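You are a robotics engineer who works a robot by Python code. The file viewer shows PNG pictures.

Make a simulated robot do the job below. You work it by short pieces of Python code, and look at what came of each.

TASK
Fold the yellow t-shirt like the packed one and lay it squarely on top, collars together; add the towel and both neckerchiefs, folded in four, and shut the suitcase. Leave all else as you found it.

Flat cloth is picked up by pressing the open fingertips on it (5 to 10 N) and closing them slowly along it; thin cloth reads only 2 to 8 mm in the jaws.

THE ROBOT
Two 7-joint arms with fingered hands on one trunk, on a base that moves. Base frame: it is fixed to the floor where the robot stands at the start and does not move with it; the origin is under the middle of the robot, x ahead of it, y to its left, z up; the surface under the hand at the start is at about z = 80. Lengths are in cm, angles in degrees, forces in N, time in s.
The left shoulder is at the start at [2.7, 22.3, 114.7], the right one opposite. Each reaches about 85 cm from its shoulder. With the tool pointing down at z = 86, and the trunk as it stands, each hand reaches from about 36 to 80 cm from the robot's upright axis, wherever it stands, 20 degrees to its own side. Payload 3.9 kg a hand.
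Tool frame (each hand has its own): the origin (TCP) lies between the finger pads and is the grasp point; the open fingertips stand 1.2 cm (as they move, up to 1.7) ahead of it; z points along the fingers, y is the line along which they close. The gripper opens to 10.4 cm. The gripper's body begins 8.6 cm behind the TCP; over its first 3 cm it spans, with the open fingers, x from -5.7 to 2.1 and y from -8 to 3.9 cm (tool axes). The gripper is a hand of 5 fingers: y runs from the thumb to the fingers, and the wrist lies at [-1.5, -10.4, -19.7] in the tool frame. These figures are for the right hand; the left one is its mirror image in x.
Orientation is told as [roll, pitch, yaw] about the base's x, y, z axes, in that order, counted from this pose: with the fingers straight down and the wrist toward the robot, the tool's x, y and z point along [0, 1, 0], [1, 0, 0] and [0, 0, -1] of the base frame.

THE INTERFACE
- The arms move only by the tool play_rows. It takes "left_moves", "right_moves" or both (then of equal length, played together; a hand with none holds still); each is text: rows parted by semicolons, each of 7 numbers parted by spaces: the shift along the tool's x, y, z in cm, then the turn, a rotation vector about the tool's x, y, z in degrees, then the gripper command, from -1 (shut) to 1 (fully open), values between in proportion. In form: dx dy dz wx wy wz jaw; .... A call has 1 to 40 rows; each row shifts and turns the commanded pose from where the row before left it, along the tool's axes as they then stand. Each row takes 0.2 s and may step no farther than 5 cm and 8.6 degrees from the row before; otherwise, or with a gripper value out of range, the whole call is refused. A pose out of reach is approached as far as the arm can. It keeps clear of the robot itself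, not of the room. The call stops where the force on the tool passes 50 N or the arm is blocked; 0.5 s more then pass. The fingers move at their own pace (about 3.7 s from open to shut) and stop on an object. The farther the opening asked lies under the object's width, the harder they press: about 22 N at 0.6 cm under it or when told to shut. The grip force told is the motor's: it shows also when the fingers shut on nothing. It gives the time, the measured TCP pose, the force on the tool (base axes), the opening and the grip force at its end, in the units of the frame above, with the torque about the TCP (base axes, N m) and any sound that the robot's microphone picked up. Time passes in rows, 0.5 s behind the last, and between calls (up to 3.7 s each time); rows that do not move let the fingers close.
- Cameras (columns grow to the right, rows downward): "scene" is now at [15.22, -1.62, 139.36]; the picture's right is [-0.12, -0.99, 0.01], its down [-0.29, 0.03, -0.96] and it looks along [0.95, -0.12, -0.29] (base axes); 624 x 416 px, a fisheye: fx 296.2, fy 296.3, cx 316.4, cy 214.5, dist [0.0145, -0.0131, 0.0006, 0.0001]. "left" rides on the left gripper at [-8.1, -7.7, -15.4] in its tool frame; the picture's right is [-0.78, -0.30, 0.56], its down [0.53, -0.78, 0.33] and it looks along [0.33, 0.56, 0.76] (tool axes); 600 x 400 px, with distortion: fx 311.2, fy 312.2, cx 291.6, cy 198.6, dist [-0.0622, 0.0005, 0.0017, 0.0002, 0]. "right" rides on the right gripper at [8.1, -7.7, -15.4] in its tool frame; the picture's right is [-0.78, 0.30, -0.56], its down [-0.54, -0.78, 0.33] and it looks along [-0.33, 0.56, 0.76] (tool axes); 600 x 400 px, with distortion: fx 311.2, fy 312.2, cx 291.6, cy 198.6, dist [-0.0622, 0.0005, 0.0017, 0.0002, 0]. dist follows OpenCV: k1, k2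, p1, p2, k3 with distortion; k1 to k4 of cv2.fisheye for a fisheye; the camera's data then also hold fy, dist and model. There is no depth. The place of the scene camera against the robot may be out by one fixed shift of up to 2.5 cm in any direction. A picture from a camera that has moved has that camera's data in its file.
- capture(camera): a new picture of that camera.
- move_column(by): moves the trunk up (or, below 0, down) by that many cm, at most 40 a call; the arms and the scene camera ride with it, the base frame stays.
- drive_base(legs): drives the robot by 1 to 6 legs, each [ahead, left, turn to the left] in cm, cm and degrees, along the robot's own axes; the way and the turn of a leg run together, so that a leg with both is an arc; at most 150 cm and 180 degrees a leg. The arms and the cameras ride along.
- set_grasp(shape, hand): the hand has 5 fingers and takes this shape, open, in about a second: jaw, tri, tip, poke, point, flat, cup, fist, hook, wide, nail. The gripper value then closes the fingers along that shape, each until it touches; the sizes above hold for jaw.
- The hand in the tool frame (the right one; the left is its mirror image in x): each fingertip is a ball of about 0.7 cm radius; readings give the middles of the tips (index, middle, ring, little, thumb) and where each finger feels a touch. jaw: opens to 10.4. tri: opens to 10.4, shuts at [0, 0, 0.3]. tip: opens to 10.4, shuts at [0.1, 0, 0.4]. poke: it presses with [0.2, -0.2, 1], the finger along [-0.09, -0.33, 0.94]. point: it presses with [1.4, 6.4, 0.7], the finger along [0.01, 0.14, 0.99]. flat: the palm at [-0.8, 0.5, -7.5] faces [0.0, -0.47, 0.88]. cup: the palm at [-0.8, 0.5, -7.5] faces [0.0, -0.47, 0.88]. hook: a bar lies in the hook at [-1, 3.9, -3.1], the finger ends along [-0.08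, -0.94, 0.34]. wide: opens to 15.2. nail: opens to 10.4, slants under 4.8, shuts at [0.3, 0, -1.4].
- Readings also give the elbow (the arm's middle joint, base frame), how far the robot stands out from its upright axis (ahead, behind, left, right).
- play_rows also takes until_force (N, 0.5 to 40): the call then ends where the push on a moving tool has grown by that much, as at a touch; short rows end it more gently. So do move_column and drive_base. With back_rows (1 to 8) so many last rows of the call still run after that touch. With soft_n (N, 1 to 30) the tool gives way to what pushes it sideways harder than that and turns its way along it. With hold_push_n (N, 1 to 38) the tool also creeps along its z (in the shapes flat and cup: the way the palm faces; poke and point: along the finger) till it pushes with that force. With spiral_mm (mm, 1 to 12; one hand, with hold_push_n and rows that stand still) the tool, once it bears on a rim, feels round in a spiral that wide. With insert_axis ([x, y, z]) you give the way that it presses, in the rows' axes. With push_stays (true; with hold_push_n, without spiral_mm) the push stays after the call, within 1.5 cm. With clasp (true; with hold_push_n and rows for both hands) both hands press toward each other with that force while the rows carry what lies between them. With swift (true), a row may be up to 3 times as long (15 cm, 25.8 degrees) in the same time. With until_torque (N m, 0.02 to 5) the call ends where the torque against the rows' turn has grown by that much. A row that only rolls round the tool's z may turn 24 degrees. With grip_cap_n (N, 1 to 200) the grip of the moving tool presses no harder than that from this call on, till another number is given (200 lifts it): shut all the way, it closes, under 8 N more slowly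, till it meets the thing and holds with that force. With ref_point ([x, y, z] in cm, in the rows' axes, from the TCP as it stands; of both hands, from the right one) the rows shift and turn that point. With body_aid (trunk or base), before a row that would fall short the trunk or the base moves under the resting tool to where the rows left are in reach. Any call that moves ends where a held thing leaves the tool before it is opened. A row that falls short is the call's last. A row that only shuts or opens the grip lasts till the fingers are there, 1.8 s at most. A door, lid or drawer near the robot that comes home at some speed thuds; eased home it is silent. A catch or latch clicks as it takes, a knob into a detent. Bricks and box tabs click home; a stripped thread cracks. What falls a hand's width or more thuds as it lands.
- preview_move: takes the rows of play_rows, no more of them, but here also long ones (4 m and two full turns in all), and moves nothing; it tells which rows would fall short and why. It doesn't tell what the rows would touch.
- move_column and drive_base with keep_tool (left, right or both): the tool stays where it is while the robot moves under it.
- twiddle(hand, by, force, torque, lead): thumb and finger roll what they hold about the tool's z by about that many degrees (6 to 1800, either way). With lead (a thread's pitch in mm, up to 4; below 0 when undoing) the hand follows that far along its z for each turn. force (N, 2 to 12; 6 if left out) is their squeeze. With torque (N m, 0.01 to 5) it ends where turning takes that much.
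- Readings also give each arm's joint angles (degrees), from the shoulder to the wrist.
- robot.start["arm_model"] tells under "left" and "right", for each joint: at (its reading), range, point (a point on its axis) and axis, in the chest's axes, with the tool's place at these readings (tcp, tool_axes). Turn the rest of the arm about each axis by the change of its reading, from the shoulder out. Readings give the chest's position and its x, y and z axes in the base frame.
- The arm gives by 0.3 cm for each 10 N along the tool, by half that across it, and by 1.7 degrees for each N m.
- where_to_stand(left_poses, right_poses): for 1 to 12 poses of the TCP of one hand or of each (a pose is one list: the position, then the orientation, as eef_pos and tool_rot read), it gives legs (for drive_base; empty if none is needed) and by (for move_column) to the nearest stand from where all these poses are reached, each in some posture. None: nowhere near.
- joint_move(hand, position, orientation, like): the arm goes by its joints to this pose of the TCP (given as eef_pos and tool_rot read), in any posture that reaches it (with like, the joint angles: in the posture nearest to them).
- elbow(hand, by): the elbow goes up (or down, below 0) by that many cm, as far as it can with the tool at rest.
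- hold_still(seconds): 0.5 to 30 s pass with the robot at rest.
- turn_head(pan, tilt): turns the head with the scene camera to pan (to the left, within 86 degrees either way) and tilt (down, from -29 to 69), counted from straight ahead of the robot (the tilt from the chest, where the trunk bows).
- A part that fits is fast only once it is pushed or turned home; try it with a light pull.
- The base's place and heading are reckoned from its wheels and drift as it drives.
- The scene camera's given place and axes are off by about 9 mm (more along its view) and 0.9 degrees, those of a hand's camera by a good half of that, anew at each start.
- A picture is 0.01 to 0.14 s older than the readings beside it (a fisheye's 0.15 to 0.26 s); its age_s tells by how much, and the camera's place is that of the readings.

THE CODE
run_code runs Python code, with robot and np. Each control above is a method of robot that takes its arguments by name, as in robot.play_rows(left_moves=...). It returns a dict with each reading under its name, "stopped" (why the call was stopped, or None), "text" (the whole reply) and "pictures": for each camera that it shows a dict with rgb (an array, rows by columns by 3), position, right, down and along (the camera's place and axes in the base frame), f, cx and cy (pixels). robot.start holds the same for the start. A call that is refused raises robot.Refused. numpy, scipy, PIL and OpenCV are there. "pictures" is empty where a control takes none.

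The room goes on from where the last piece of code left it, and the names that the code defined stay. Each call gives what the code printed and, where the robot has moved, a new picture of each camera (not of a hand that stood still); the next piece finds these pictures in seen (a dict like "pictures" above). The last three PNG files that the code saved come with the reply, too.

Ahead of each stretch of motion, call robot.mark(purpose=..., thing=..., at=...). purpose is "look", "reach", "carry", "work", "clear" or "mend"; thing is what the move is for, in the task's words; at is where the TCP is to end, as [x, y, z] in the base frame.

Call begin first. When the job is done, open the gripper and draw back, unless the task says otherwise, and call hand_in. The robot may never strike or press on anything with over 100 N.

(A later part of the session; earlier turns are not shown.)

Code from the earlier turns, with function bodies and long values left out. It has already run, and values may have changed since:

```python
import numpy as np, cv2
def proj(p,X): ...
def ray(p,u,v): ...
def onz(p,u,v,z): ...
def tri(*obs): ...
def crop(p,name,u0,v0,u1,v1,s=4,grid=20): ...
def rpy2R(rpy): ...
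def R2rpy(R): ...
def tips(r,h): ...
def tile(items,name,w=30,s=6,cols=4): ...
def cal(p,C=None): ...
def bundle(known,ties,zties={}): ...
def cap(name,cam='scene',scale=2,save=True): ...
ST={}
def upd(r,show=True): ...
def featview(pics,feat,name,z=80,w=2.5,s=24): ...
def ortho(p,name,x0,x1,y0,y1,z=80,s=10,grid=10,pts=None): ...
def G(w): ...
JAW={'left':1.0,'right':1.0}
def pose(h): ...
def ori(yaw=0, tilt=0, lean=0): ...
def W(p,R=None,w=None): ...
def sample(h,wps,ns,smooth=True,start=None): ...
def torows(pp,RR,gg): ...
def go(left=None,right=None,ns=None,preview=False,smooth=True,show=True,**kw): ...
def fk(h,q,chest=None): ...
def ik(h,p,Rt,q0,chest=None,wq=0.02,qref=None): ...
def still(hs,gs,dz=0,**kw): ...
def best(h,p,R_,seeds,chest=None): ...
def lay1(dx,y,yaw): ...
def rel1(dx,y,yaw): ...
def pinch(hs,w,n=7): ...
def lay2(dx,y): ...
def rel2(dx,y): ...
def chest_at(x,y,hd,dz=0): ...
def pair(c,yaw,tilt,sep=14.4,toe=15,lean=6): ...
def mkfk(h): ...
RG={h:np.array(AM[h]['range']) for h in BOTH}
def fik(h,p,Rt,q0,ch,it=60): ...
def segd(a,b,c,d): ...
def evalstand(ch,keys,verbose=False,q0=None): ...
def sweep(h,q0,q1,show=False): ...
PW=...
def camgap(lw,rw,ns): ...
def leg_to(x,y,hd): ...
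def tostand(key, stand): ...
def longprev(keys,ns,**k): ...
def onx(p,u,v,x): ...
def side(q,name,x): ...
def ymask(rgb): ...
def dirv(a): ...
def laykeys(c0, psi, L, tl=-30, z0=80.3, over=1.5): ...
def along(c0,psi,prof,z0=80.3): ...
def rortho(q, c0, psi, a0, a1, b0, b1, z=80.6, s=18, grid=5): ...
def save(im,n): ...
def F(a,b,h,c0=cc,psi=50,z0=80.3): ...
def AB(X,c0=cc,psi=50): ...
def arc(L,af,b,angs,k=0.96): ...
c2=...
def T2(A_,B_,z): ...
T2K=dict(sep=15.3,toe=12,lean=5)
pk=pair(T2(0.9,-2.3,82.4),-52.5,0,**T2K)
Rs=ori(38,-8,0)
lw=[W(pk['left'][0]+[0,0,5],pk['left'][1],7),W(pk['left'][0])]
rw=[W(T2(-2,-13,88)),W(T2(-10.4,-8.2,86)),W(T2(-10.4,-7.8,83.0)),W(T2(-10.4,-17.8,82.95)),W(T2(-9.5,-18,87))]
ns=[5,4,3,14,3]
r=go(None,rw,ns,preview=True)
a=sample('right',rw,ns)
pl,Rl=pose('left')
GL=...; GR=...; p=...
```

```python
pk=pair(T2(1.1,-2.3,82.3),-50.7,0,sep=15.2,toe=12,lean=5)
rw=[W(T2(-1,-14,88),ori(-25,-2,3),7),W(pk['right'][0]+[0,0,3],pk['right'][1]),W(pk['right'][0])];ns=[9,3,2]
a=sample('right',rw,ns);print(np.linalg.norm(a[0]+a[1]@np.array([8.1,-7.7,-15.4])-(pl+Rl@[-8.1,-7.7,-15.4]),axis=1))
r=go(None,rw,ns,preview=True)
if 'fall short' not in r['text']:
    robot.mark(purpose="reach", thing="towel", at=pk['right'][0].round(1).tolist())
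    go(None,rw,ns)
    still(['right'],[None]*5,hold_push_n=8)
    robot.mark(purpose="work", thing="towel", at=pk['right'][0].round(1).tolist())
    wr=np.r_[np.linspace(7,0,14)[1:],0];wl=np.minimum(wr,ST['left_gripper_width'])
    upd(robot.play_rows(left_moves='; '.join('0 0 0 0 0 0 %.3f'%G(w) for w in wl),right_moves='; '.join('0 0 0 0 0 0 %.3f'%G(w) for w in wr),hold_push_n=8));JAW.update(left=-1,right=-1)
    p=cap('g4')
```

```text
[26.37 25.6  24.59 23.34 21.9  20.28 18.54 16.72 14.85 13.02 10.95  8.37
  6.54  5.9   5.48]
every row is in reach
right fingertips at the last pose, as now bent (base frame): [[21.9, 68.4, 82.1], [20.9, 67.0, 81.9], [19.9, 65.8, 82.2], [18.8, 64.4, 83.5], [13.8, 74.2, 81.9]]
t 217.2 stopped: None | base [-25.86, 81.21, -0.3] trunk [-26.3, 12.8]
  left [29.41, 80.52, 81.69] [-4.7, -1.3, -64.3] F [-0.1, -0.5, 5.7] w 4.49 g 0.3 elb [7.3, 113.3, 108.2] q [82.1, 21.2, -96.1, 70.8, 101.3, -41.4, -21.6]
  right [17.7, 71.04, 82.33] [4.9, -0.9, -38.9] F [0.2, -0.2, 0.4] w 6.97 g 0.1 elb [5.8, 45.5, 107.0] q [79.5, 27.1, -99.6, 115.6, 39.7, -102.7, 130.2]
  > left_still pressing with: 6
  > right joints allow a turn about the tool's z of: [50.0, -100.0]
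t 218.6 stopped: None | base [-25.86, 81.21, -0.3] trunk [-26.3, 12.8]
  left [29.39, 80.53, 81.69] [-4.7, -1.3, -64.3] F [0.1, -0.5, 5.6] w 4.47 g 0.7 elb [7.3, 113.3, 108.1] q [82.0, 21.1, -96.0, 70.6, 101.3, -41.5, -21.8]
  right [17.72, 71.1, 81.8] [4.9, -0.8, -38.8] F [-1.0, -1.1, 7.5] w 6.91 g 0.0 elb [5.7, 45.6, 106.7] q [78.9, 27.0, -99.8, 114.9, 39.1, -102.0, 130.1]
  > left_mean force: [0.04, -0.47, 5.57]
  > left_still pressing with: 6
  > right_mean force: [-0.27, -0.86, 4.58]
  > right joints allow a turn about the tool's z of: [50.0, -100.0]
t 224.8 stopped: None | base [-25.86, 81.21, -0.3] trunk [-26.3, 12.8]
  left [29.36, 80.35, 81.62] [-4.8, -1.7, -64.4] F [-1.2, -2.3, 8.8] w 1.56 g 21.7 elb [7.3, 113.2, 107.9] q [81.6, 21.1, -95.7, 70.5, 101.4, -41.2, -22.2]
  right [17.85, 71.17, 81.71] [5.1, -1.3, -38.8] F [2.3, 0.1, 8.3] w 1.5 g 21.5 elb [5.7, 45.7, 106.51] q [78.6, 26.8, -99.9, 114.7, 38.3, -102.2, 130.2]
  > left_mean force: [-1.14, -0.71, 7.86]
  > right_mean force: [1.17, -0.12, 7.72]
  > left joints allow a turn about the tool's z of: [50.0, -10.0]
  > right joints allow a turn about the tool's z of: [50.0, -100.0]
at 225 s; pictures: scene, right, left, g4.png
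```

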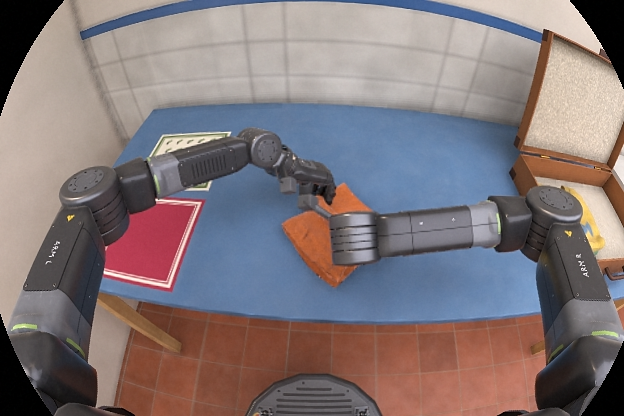

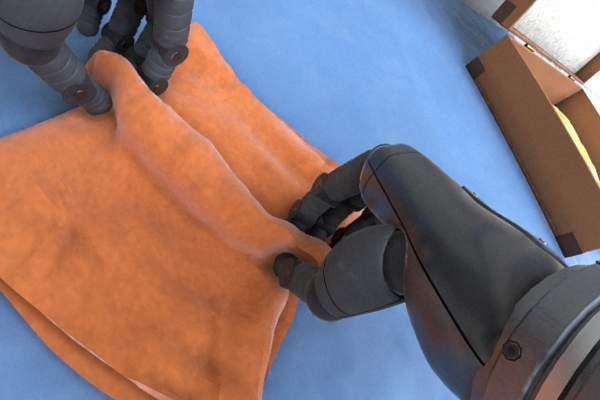

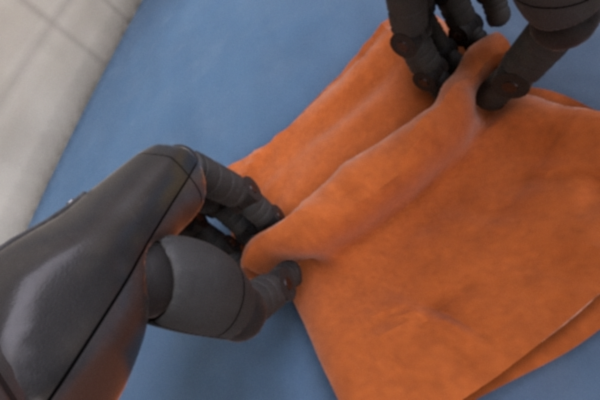

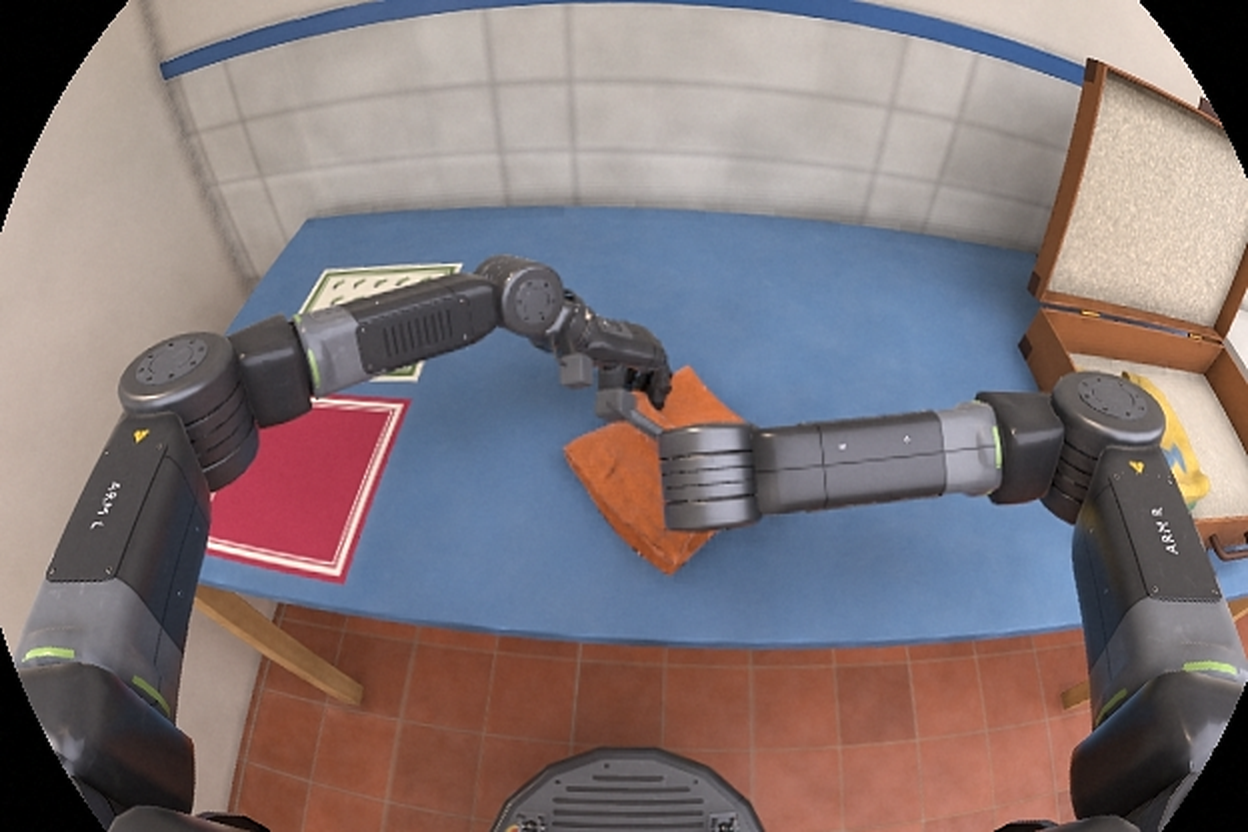

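```python
T2K=dict(sep=14.9,toe=12,lean=5)
c3=(pose('left')[0]+pose('right')[0])/2
keys=[([c3[0],c3[1],84],-51.5,0),([c3[0],c3[1],94],-51.5,0),([25.5,74,100],-36,3),([28,72,102],-18,7),([30,70,102],0,10)]
lw,rw=PW(keys,**T2K);ns=[4,7,4,4,5]
print(camgap(lw,rw,ns).min());r=go(lw,rw,ns,preview=True)
if 'fall short' not in r['text']:
    robot.mark(purpose="carry", thing="towel", at=[30,62.5,102])
    go(lw,rw,ns);p=cap('g5')
```

```text
4.9
every row is in reach
left fingertips at the last pose, as now bent (base frame): [[31.5, 76.6, 101.3], [31.9, 78.2, 101.4], [31.8, 80.0, 101.5], [32.0, 81.4, 102.7], [29.5, 77.4, 101.3]]
right fingertips at the last pose, as now bent (base frame): [[31.4, 63.4, 101.4], [31.8, 61.7, 101.5], [31.7, 60.0, 101.6], [32.0, 58.4, 102.7], [29.3, 62.5, 101.3]]
t 230.1 stopped: None | base [-25.86, 81.21, -0.3] trunk [-26.3, 12.8]
  left [30.16, 77.45, 101.37] [-2.2, -10.4, -12.4] F [0.1, -0.3, -0.3] w 0.73 g 22.1 elb [7.2, 111.1, 123.9] q [111.1, 17.1, -104.6, 95.4, 59.2, -60.9, 79.9]
  right [30.09, 62.47, 101.52] [3.1, -10.6, 11.9] F [0.3, 0.7, 0.0] w 0.73 g 22.4 elb [-2.4, 33.8, 119.0] q [105.8, 52.8, -97.9, 107.7, 62.7, -54.7, 54.8]
  > left joints allow a turn about the tool's z of: [130.0, -120.0]
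  > right joints allow a turn about the tool's z of: [150.0, -180.0]
at 230 s; pictures: scene, right, left, g5.png
```

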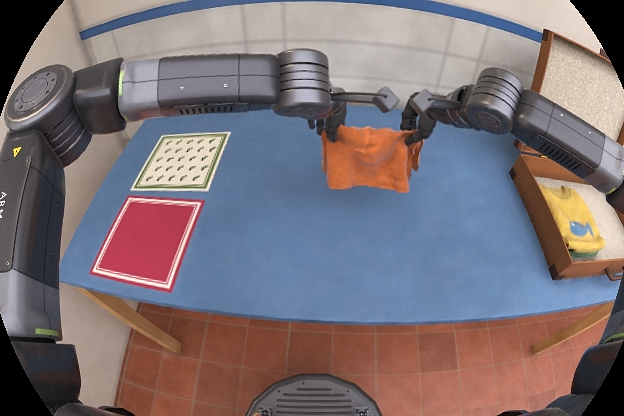

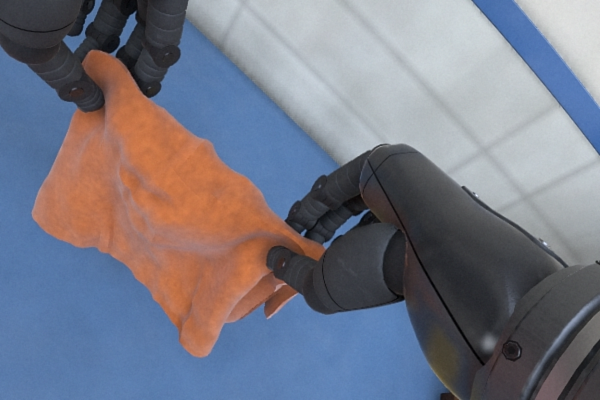

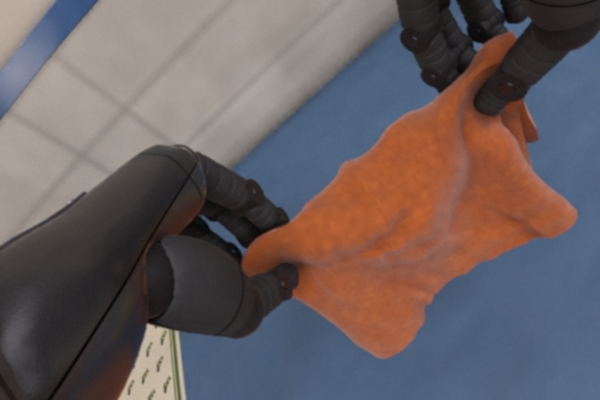

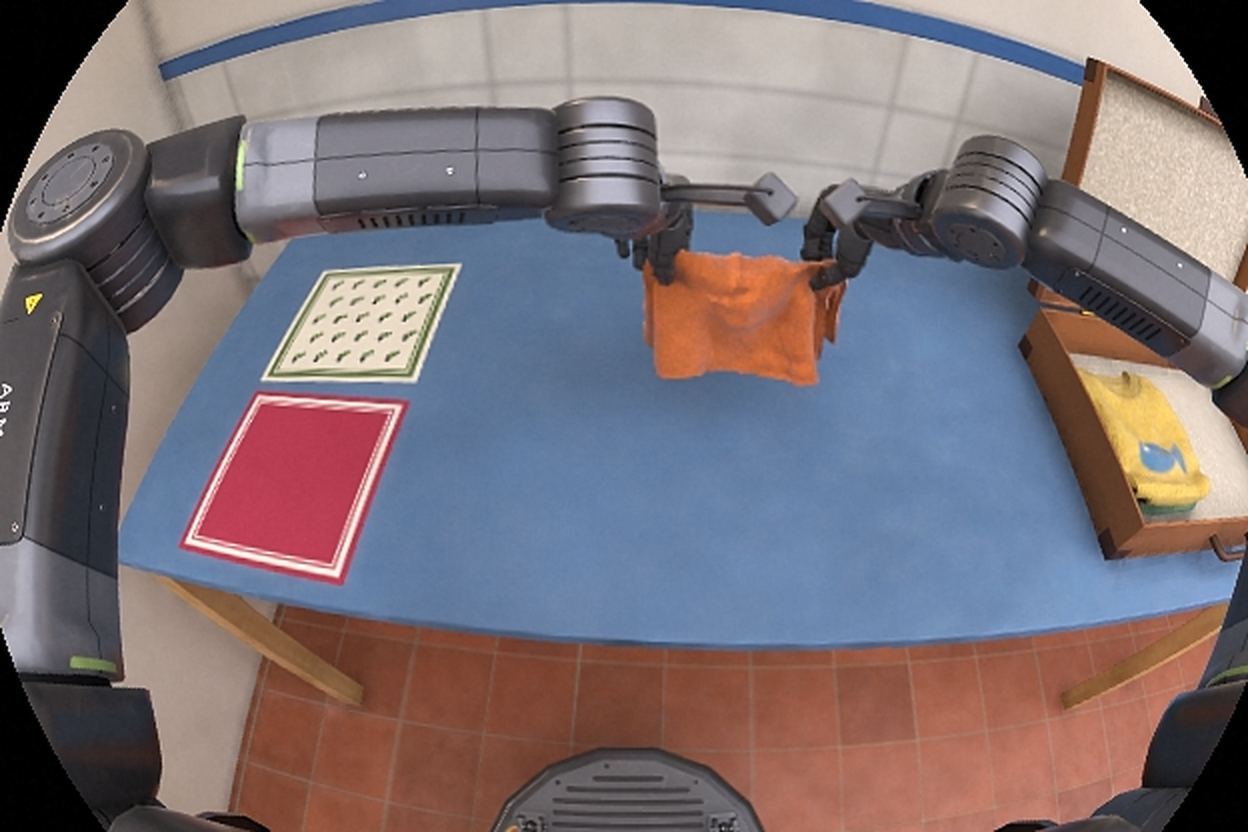

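```python
GL=cap('g5l','left',save=False);GR=cap('g5r','right',save=False)
crop(p,'c1',305,110,440,205,s=9,grid=0)
crop(GR,'c2',150,190,350,370,s=5,grid=0)
print(tri((cal(p),408,192),(cal(GL),577,215),(cal(GR),197,357)))
print(tri((cal(p),329,188),(cal(GL),383,358),(cal(GR),33,215)))
print(tri((cal(p),416,171),(cal(GL),536,141),(cal(GR),267,318)))
```

```text
(array([25.59, 61.7 , 91.15]), [array([-0.1, -0.1]), array([1.8, 2.2]), array([ 1.7, -1.2])])
(array([26.55, 77.88, 90.58]), [array([1.2, 1.1]), array([-0.3, -0.3]), array([-0.9, -4.3])])
(array([31.17, 58.68, 91.92]), [array([0.6, 0.1]), array([ 1.6, -0.7]), array([-1.7, -2.4])])
at 231 s; pictures: c1.png, c2.png
```

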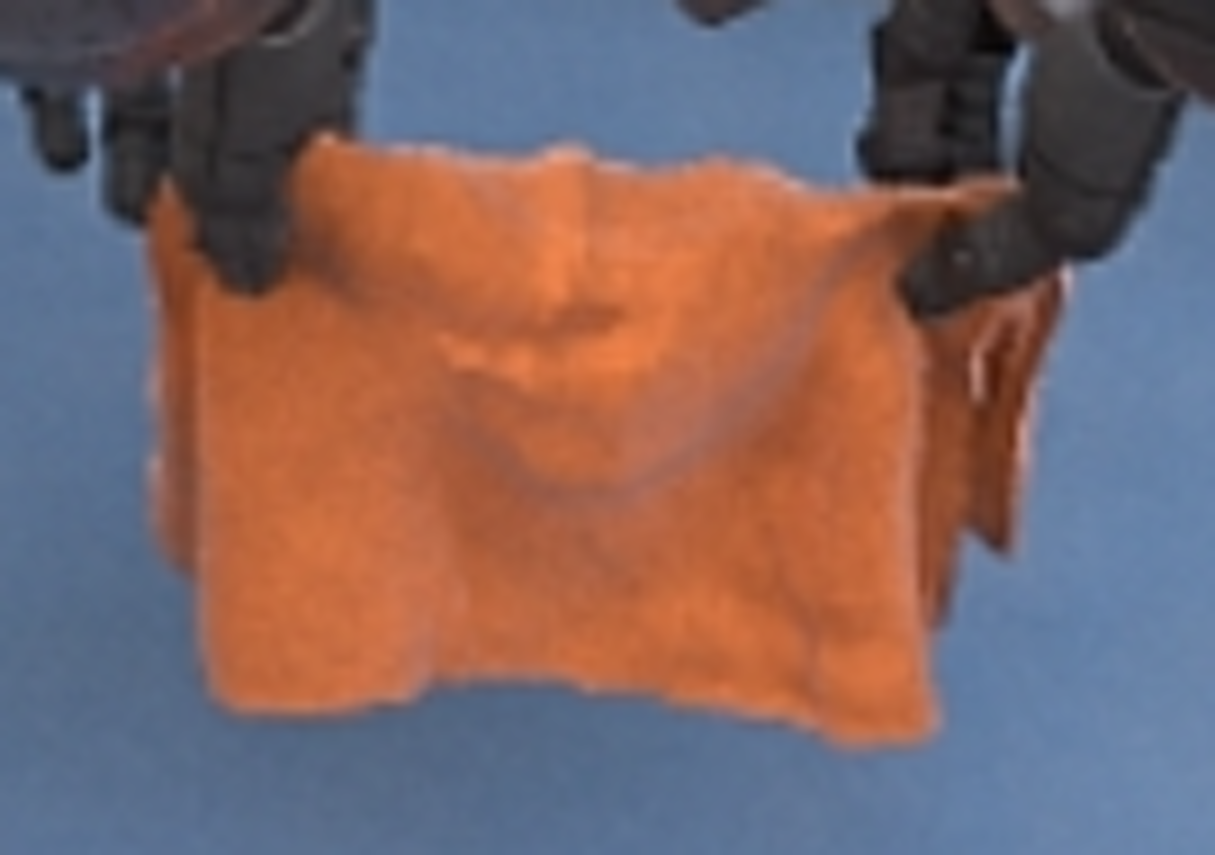

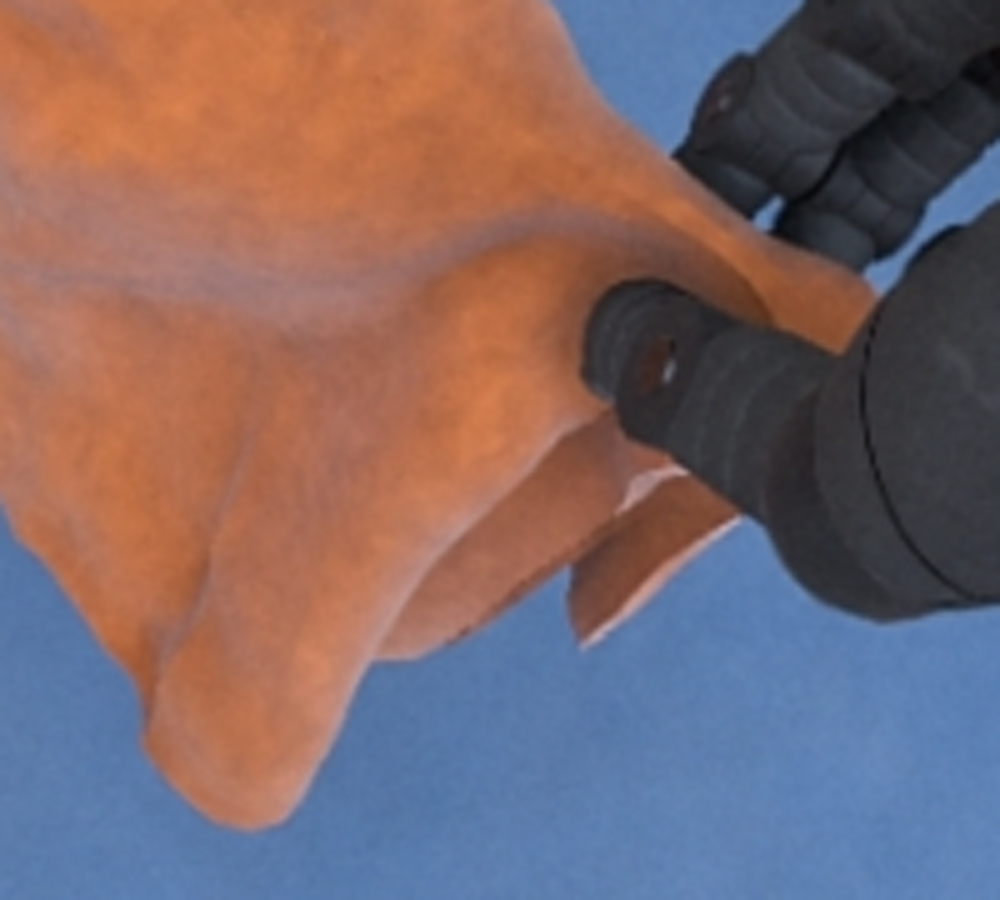

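```python
import inspect
robot.mark(purpose="carry",thing="towel",at=[30,-18.5,101.5])
leg=leg_to(-26,-7.5,0);print(leg)
r=upd(robot.drive_base(legs=[leg]))
p=cap('t_case')
ortho(cal(p),'o_case',0,60,-40,30,z=80.3,s=12)
```

```text
[0.1, -88.7, 0.3]
t 236.3 stopped: None | base [-24.86, -8.54, 0.1] trunk [-26.3, 12.8]
  left [31.47, -11.7, 101.38] [-2.3, -10.4, -12.3] F [0.4, -0.8, 0.0] w 0.73 g 21.7 elb [8.4, 21.8, 123.9] q [111.2, 17.3, -104.6, 95.6, 59.3, -60.9, 79.8]
  right [31.49, -26.73, 101.54] [2.7, -10.4, 12.4] F [0.3, 0.7, 0.0] w 0.73 g 21.9 elb [-0.9, -55.5, 119.0] q [105.9, 52.6, -97.9, 107.6, 62.9, -54.8, 54.3]
at 236 s; pictures: scene, right, left, t_case.png, o_case.png
```

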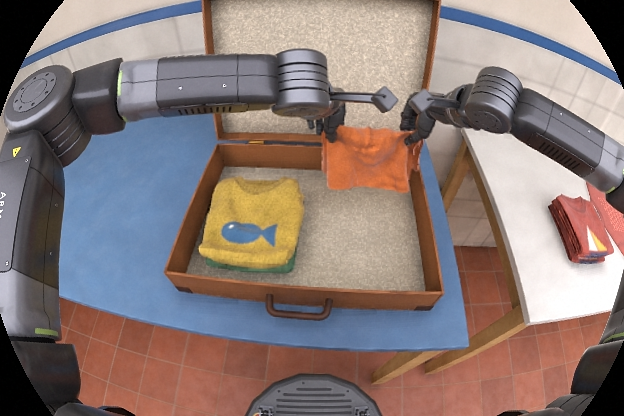

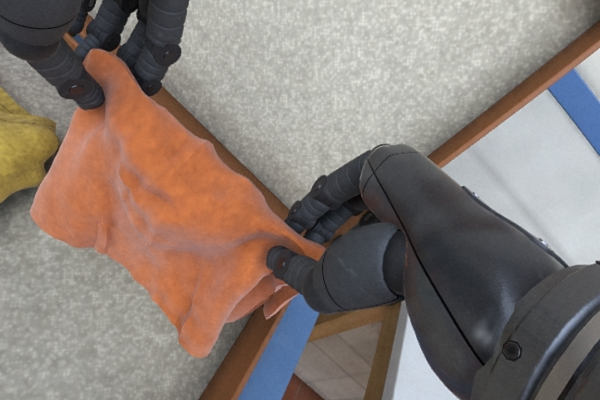

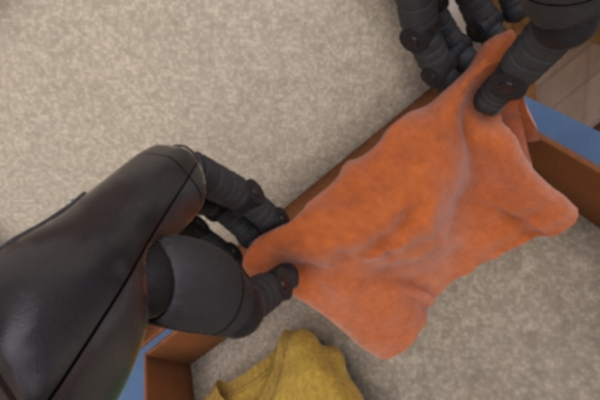

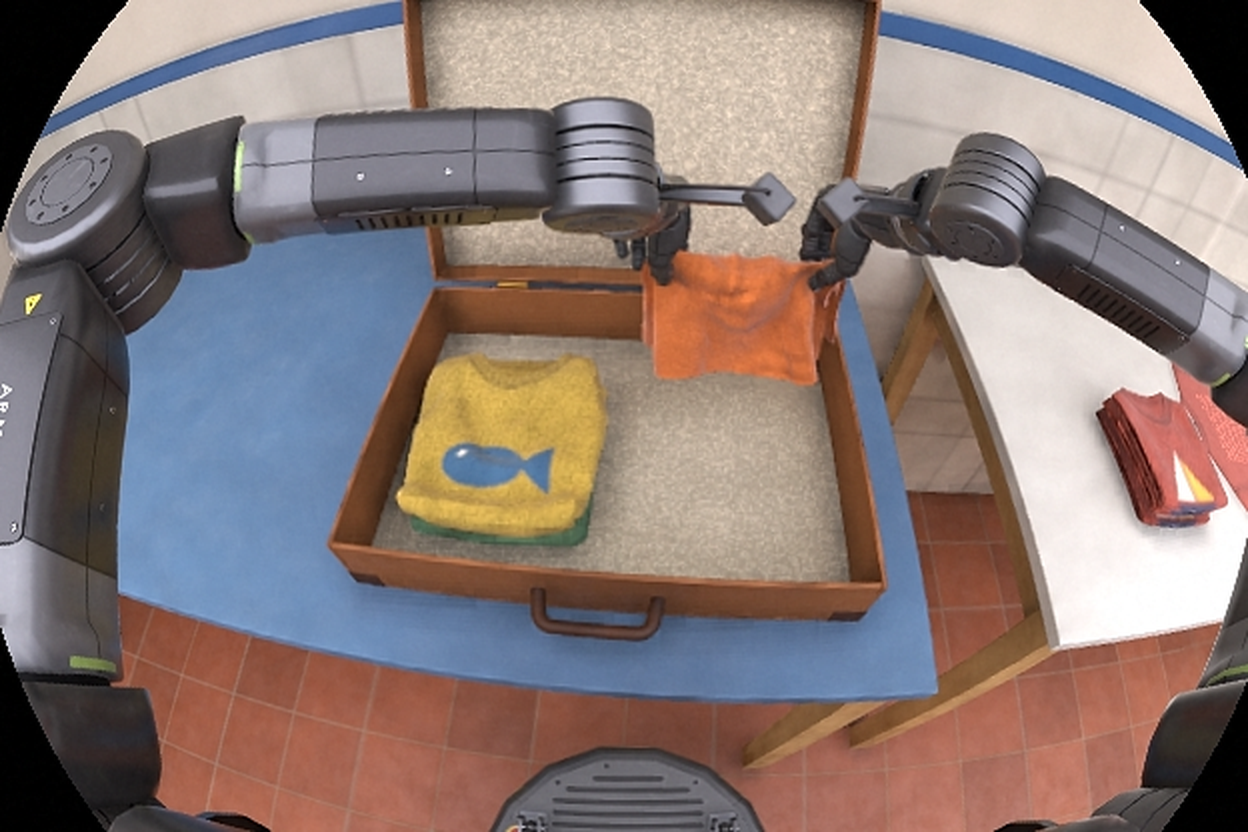

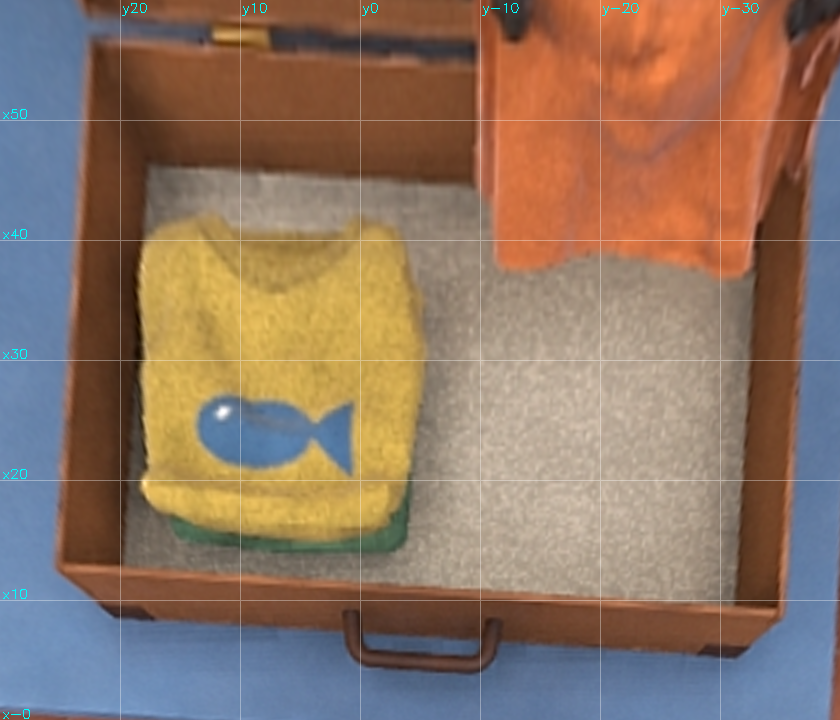

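```python
print(T2K)
keys=[([37,-19.0,97],-2,19),([39.5,-19.0,92.6],-3,25),([36,-18.8,90.3],-3,25),([32,-18.6,88],-3,26),([29,-18.5,85.5],-3,28),([27,-18.4,83.3],-3,30)]
longprev(keys,[1]*6,**T2K)
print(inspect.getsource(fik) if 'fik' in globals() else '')
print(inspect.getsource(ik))
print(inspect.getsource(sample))
```

```text
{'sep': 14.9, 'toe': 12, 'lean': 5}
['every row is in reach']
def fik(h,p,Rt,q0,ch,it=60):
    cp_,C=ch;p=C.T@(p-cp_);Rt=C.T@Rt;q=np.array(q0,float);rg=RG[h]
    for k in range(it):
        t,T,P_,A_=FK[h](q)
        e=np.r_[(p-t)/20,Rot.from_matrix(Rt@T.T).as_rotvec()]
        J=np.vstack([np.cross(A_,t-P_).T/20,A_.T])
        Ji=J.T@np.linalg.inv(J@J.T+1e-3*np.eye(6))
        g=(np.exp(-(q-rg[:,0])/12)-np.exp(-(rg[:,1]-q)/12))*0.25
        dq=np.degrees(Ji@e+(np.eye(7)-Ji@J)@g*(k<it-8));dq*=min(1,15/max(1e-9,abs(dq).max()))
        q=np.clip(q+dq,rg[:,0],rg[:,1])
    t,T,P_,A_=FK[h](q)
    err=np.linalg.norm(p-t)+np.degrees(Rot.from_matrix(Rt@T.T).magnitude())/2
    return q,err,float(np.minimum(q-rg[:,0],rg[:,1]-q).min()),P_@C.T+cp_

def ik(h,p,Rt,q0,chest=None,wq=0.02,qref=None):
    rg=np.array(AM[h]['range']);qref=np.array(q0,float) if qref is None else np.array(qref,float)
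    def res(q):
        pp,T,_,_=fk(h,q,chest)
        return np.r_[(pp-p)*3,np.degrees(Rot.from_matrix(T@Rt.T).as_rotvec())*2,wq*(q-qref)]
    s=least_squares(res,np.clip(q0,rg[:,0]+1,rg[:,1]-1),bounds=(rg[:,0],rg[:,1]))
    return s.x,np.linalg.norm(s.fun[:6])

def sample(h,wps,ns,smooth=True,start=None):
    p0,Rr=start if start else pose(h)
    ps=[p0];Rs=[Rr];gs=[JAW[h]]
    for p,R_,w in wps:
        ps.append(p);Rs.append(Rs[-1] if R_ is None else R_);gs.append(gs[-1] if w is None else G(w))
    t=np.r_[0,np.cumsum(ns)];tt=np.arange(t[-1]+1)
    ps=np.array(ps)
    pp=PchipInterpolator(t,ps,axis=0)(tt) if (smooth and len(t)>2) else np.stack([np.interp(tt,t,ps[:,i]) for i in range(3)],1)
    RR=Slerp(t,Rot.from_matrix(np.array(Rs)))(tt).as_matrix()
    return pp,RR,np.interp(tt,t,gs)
at 237 s; pictures: scene
```

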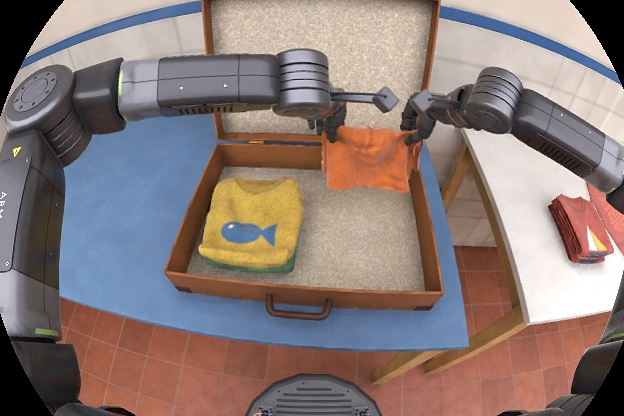

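```python
def chest_now(): return (np.array(ST['chest position']),np.array(ST['chest axes']).T)
def qpath(lw,rw,ch=None):
    for h,wps in (('left',lw),('right',rw)):
        if wps is None: continue
        q=np.array(ST[h+'_joint angles'])
        for p_,R_,w_ in wps:
            q,e,m,Pj=fik(h,p_,R_,q,ch or chest_now())
            print(h,p_.round(1),q.round(0),round(e,2),round(m,0),'elb',Pj[3].round(0))
lw,rw=PW(keys,**T2K);qpath(lw,rw);print(camgap(lw,rw,[1]*6));print(RG)
```

```text
left [ 37.3 -11.6  97. ] [ 97.  18. -99.  89.  38. -57.  77.] 0.0 41.0 elb [ 10.  22. 116.]
left [ 39.9 -11.6  92.6] [ 86.  17. -95.  84.  22. -53.  78.] 0.0 40.0 elb [ 10.  22. 110.]
left [ 36.4 -11.4  90.3] [ 80.  20. -92.  91.  16. -58.  79.] 0.0 43.0 elb [  9.  23. 107.]
left [ 32.4 -11.2  88. ] [ 74.  22. -91.  99.   8. -64.  81.] 0.0 45.0 elb [  7.  24. 104.]
left [ 29.4 -11.1  85.5] [ 67.  23. -90. 104.  -1. -67.  82.] 0.0 40.0 elb [  6.  25. 101.]
left [ 27.4 -11.   83.3] [ 60.  23. -89. 106.  -9. -68.  82.] 0.0 38.0 elb [ 4. 25. 98.]
right [ 36.7 -26.4  97. ] [ 93.  49. -94. 102.  41. -49.  63.] 0.0 42.0 elb [  1. -54. 114.]
right [ 39.1 -26.4  92.6] [ 82.  47. -90.  98.  24. -45.  70.] 0.0 46.0 elb [  2. -53. 110.]
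right [ 35.6 -26.2  90.3] [ 76.  50. -87. 105.  17. -48.  73.] 0.0 39.0 elb [ -0. -54. 108.]
right [ 31.6 -26.   88. ] [ 69.  53. -85. 113.   8. -52.  78.] 0.0 31.0 elb [ -2. -56. 106.]
right [ 28.6 -25.9  85.5] [ 61.  54. -83. 117.  -2. -54.  82.] 0.0 27.0 elb [ -4. -56. 104.]
right [ 26.6 -25.8  83.3] [ 53.  55. -82. 119. -12. -55.  85.] 0.0 25.0 elb [ -6. -56. 102.]
[5. 5. 5. 5. 5. 5. 5.]
{'left': array([[ -66.,  170.],
       [ -23.,  147.],
       [-147.,  147.],
       [   2.,  144.],
       [-164.,  164.],
       [-115.,  115.],
       [-172.,  172.]]), 'right': array([[ -66.,  170.],
       [ -23.,  147.],
       [-147.,  147.],
       [   2.,  144.],
       [-164.,  164.],
       [-115.,  115.],
       [-172.,  172.]])}
at 237 s; pictures: none, as the robot has not moved
```

```python
robot.mark(purpose="carry",thing="towel",at=[39.5,-19,92.6])
lw,rw=PW(keys[:2],**T2K)
r=go(lw,rw,[5,6])
pl=cap('l1','left');pr=cap('r1','right');ps=cap('s1',save=False);crop(ps,'s1c',260,100,460,260,5)
```

```text
t 239.6 stopped: None | base [-24.87, -8.54, 0.1] trunk [-26.3, 12.8]
  left [39.86, -11.65, 92.6] [1.0, -25.5, -16.3] F [-0.1, -0.7, 0.2] w 0.73 g 21.6 elb [10.1, 20.6, 115.3] q [95.9, 15.0, -109.0, 84.2, 25.3, -49.1, 89.7]
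  right [39.09, -26.52, 92.63] [-0.5, -25.7, 10.0] F [0.3, 0.3, 0.6] w 0.73 g 21.7 elb [1.8, -53.2, 111.8] q [87.3, 46.8, -96.7, 98.6, 22.5, -43.9, 75.6]
  > left joints allow a turn about the tool's z of: [110.0, -110.0]
  > right joints allow a turn about the tool's z of: [150.0, -40.0]
at 241 s; pictures: scene, right, left, l1.png, r1.png, s1c.png
```

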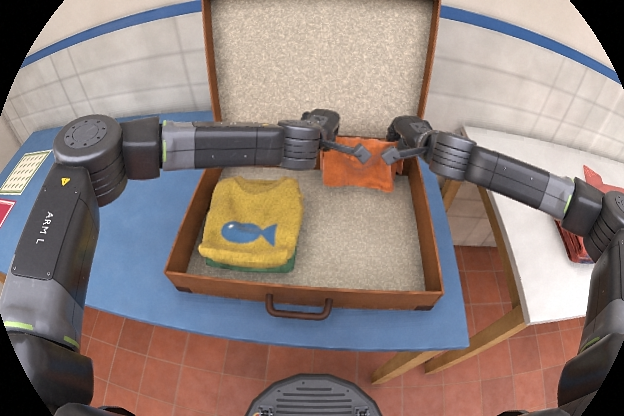

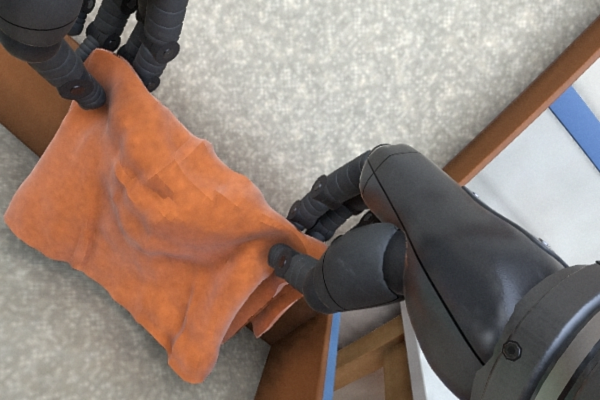

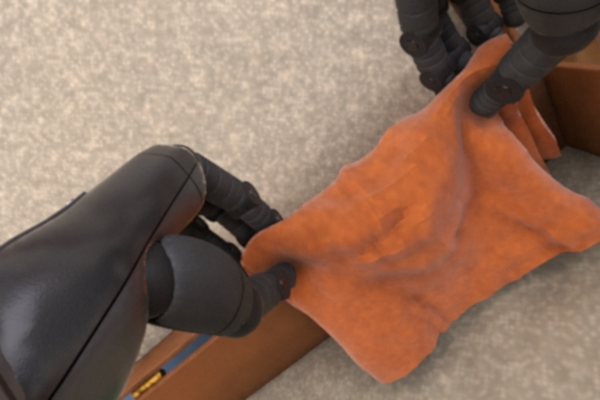

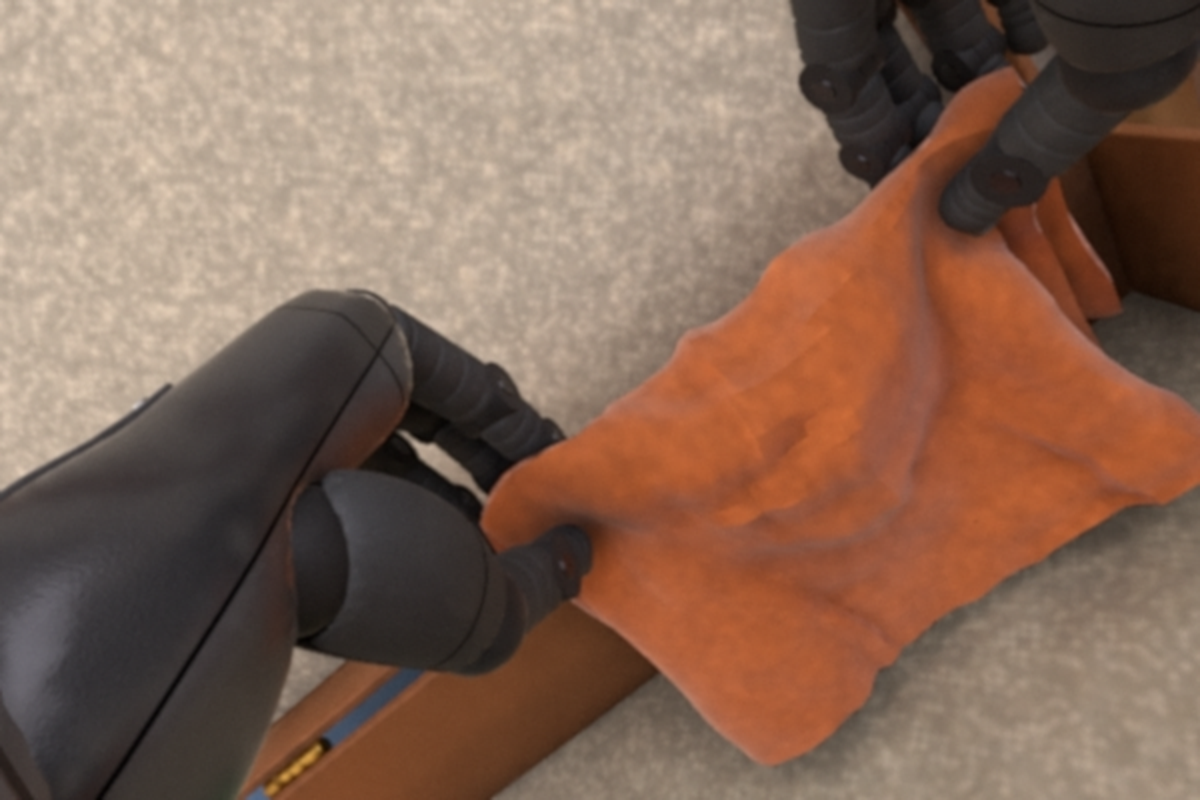

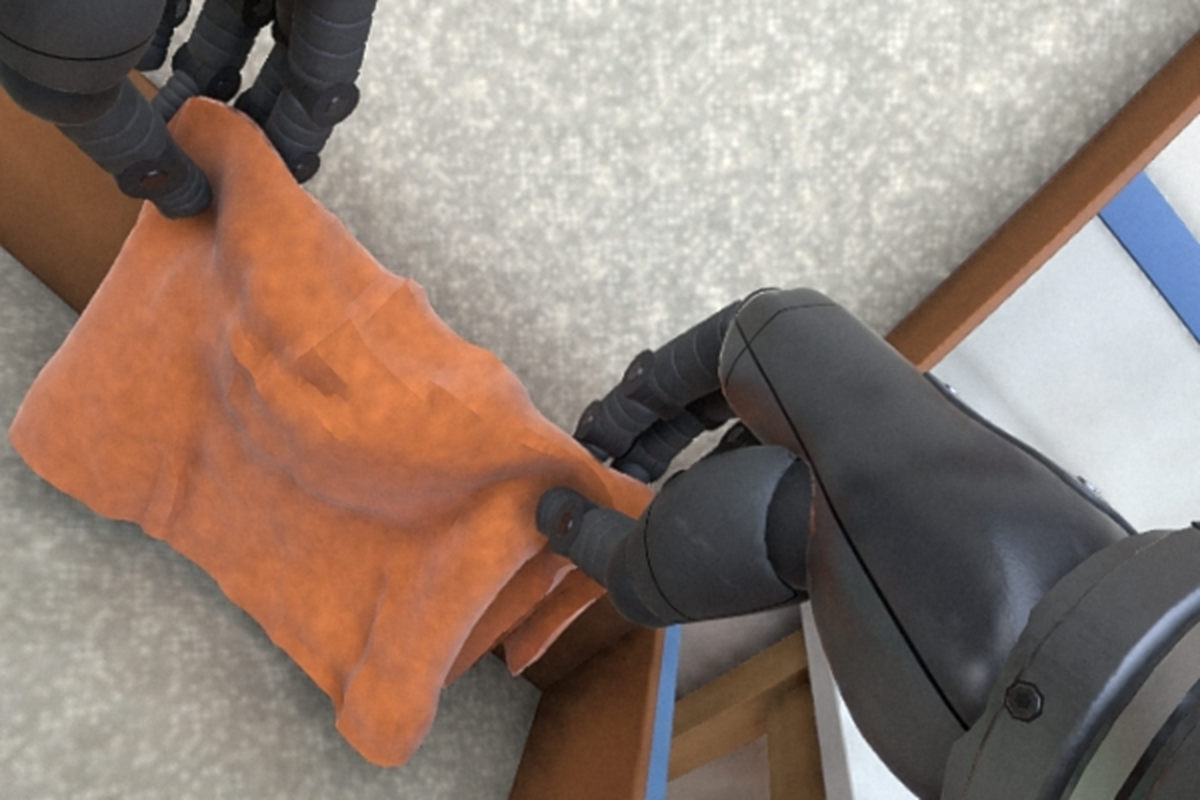

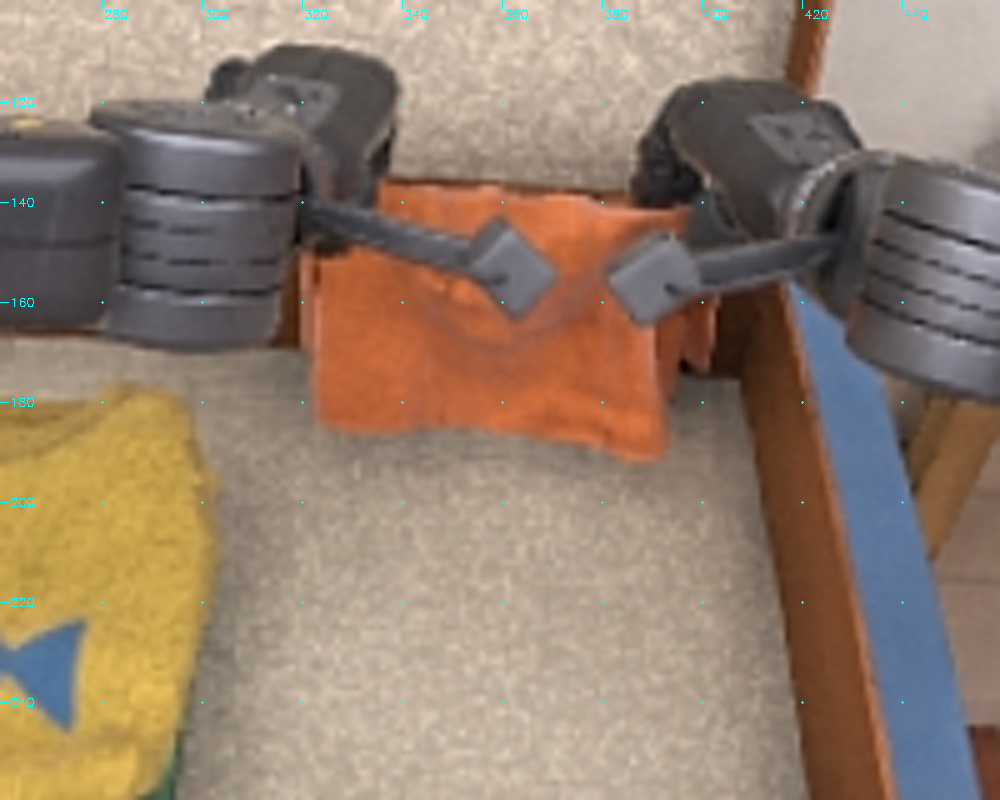

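```python
def T3(l,r_,s):
    a=[]
    if l: a.append((cal(pl),l[0]/2,l[1]/2))
    if r_: a.append((cal(pr),r_[0]/2,r_[1]/2))
    if s: a.append((cal(ps),260+s[0]/5,100+s[1]/5))
    return tri(*a)
print('near left',T3((770,762),(12,440),(320,428)))
print('near mid crease',T3((885,665),(150,535),None))
print('near right',T3((1160,502),(338,725),None))
print('near right2',T3(None,(385,765),(660,458)))
print('far right',T3((1120,312),(515,675),(700,370)))
print('case corner',T3((1128,292),(540,688),(742,377)))
```

```text
near left (array([ 37.92, -10.48,  80.98]), [array([0.7, 0.3]), array([-0.1, -0.3]), array([-0. , -0.1])])
near mid crease (array([ 39.34, -15.69,  78.86]), [array([-0.5, -0.8]), array([-0.8,  0.5])])
near right (array([ 35.73, -25.28,  81.78]), [array([0.3, 0.1]), array([ 0.1, -0.3])])
near right2 (array([ 35.19, -27.3 ,  82.12]), [array([-0.3,  0.4]), array([ 0. , -0.1])])
far right (array([ 40.4 , -30.25,  83.33]), [array([1.8, 0.4]), array([-2.1, -1.6]), array([ 0.7, -0.4])])
case corner (array([ 43.73, -33.92,  79.63]), [array([0.9, 0.9]), array([ 0.8, -0.4]), array([-0.1, -0.1])])
at 241 s; pictures: none, as the robot has not moved
```

```python
robot.mark(purpose="carry",thing="towel",at=[33,-18.5,88])
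keys=[([41.0,-18.8,91.3],-3,27),([37.2,-18.6,90.2],-3,28),([33.3,-18.4,88.0],-3,28)]
lw,rw=PW(keys,**T2K)
r=go(lw,rw,[3,5,5])
pl=cap('l1','left');pr=cap('r1','right');ps=cap('s1',save=False);crop(ps,'s1c',260,100,460,260,5)
```

```text
t 243.7 stopped: None | base [-24.87, -8.54, 0.1] trunk [-26.3, 12.8]
  left [33.69, -10.94, 88.07] [1.1, -28.3, -16.5] F [-0.2, -0.8, 0.1] w 0.73 g 22.6 elb [9.4, 22.9, 111.9] q [90.0, 19.1, -111.0, 97.7, 9.9, -59.2, 100.2]
  right [32.85, -25.89, 88.0] [-1.4, -28.2, 10.8] F [0.4, 0.4, 0.6] w 0.73 g 22.1 elb [-1.0, -55.1, 107.99] q [76.6, 51.6, -95.0, 110.7, 4.7, -50.3, 85.3]
  > left joints allow a turn about the tool's z of: [230.0, -150.0]
  > right joints allow a turn about the tool's z of: [120.0, -330.0]
at 244 s; pictures: scene, right, left, l1.png, r1.png, s1c.png
```

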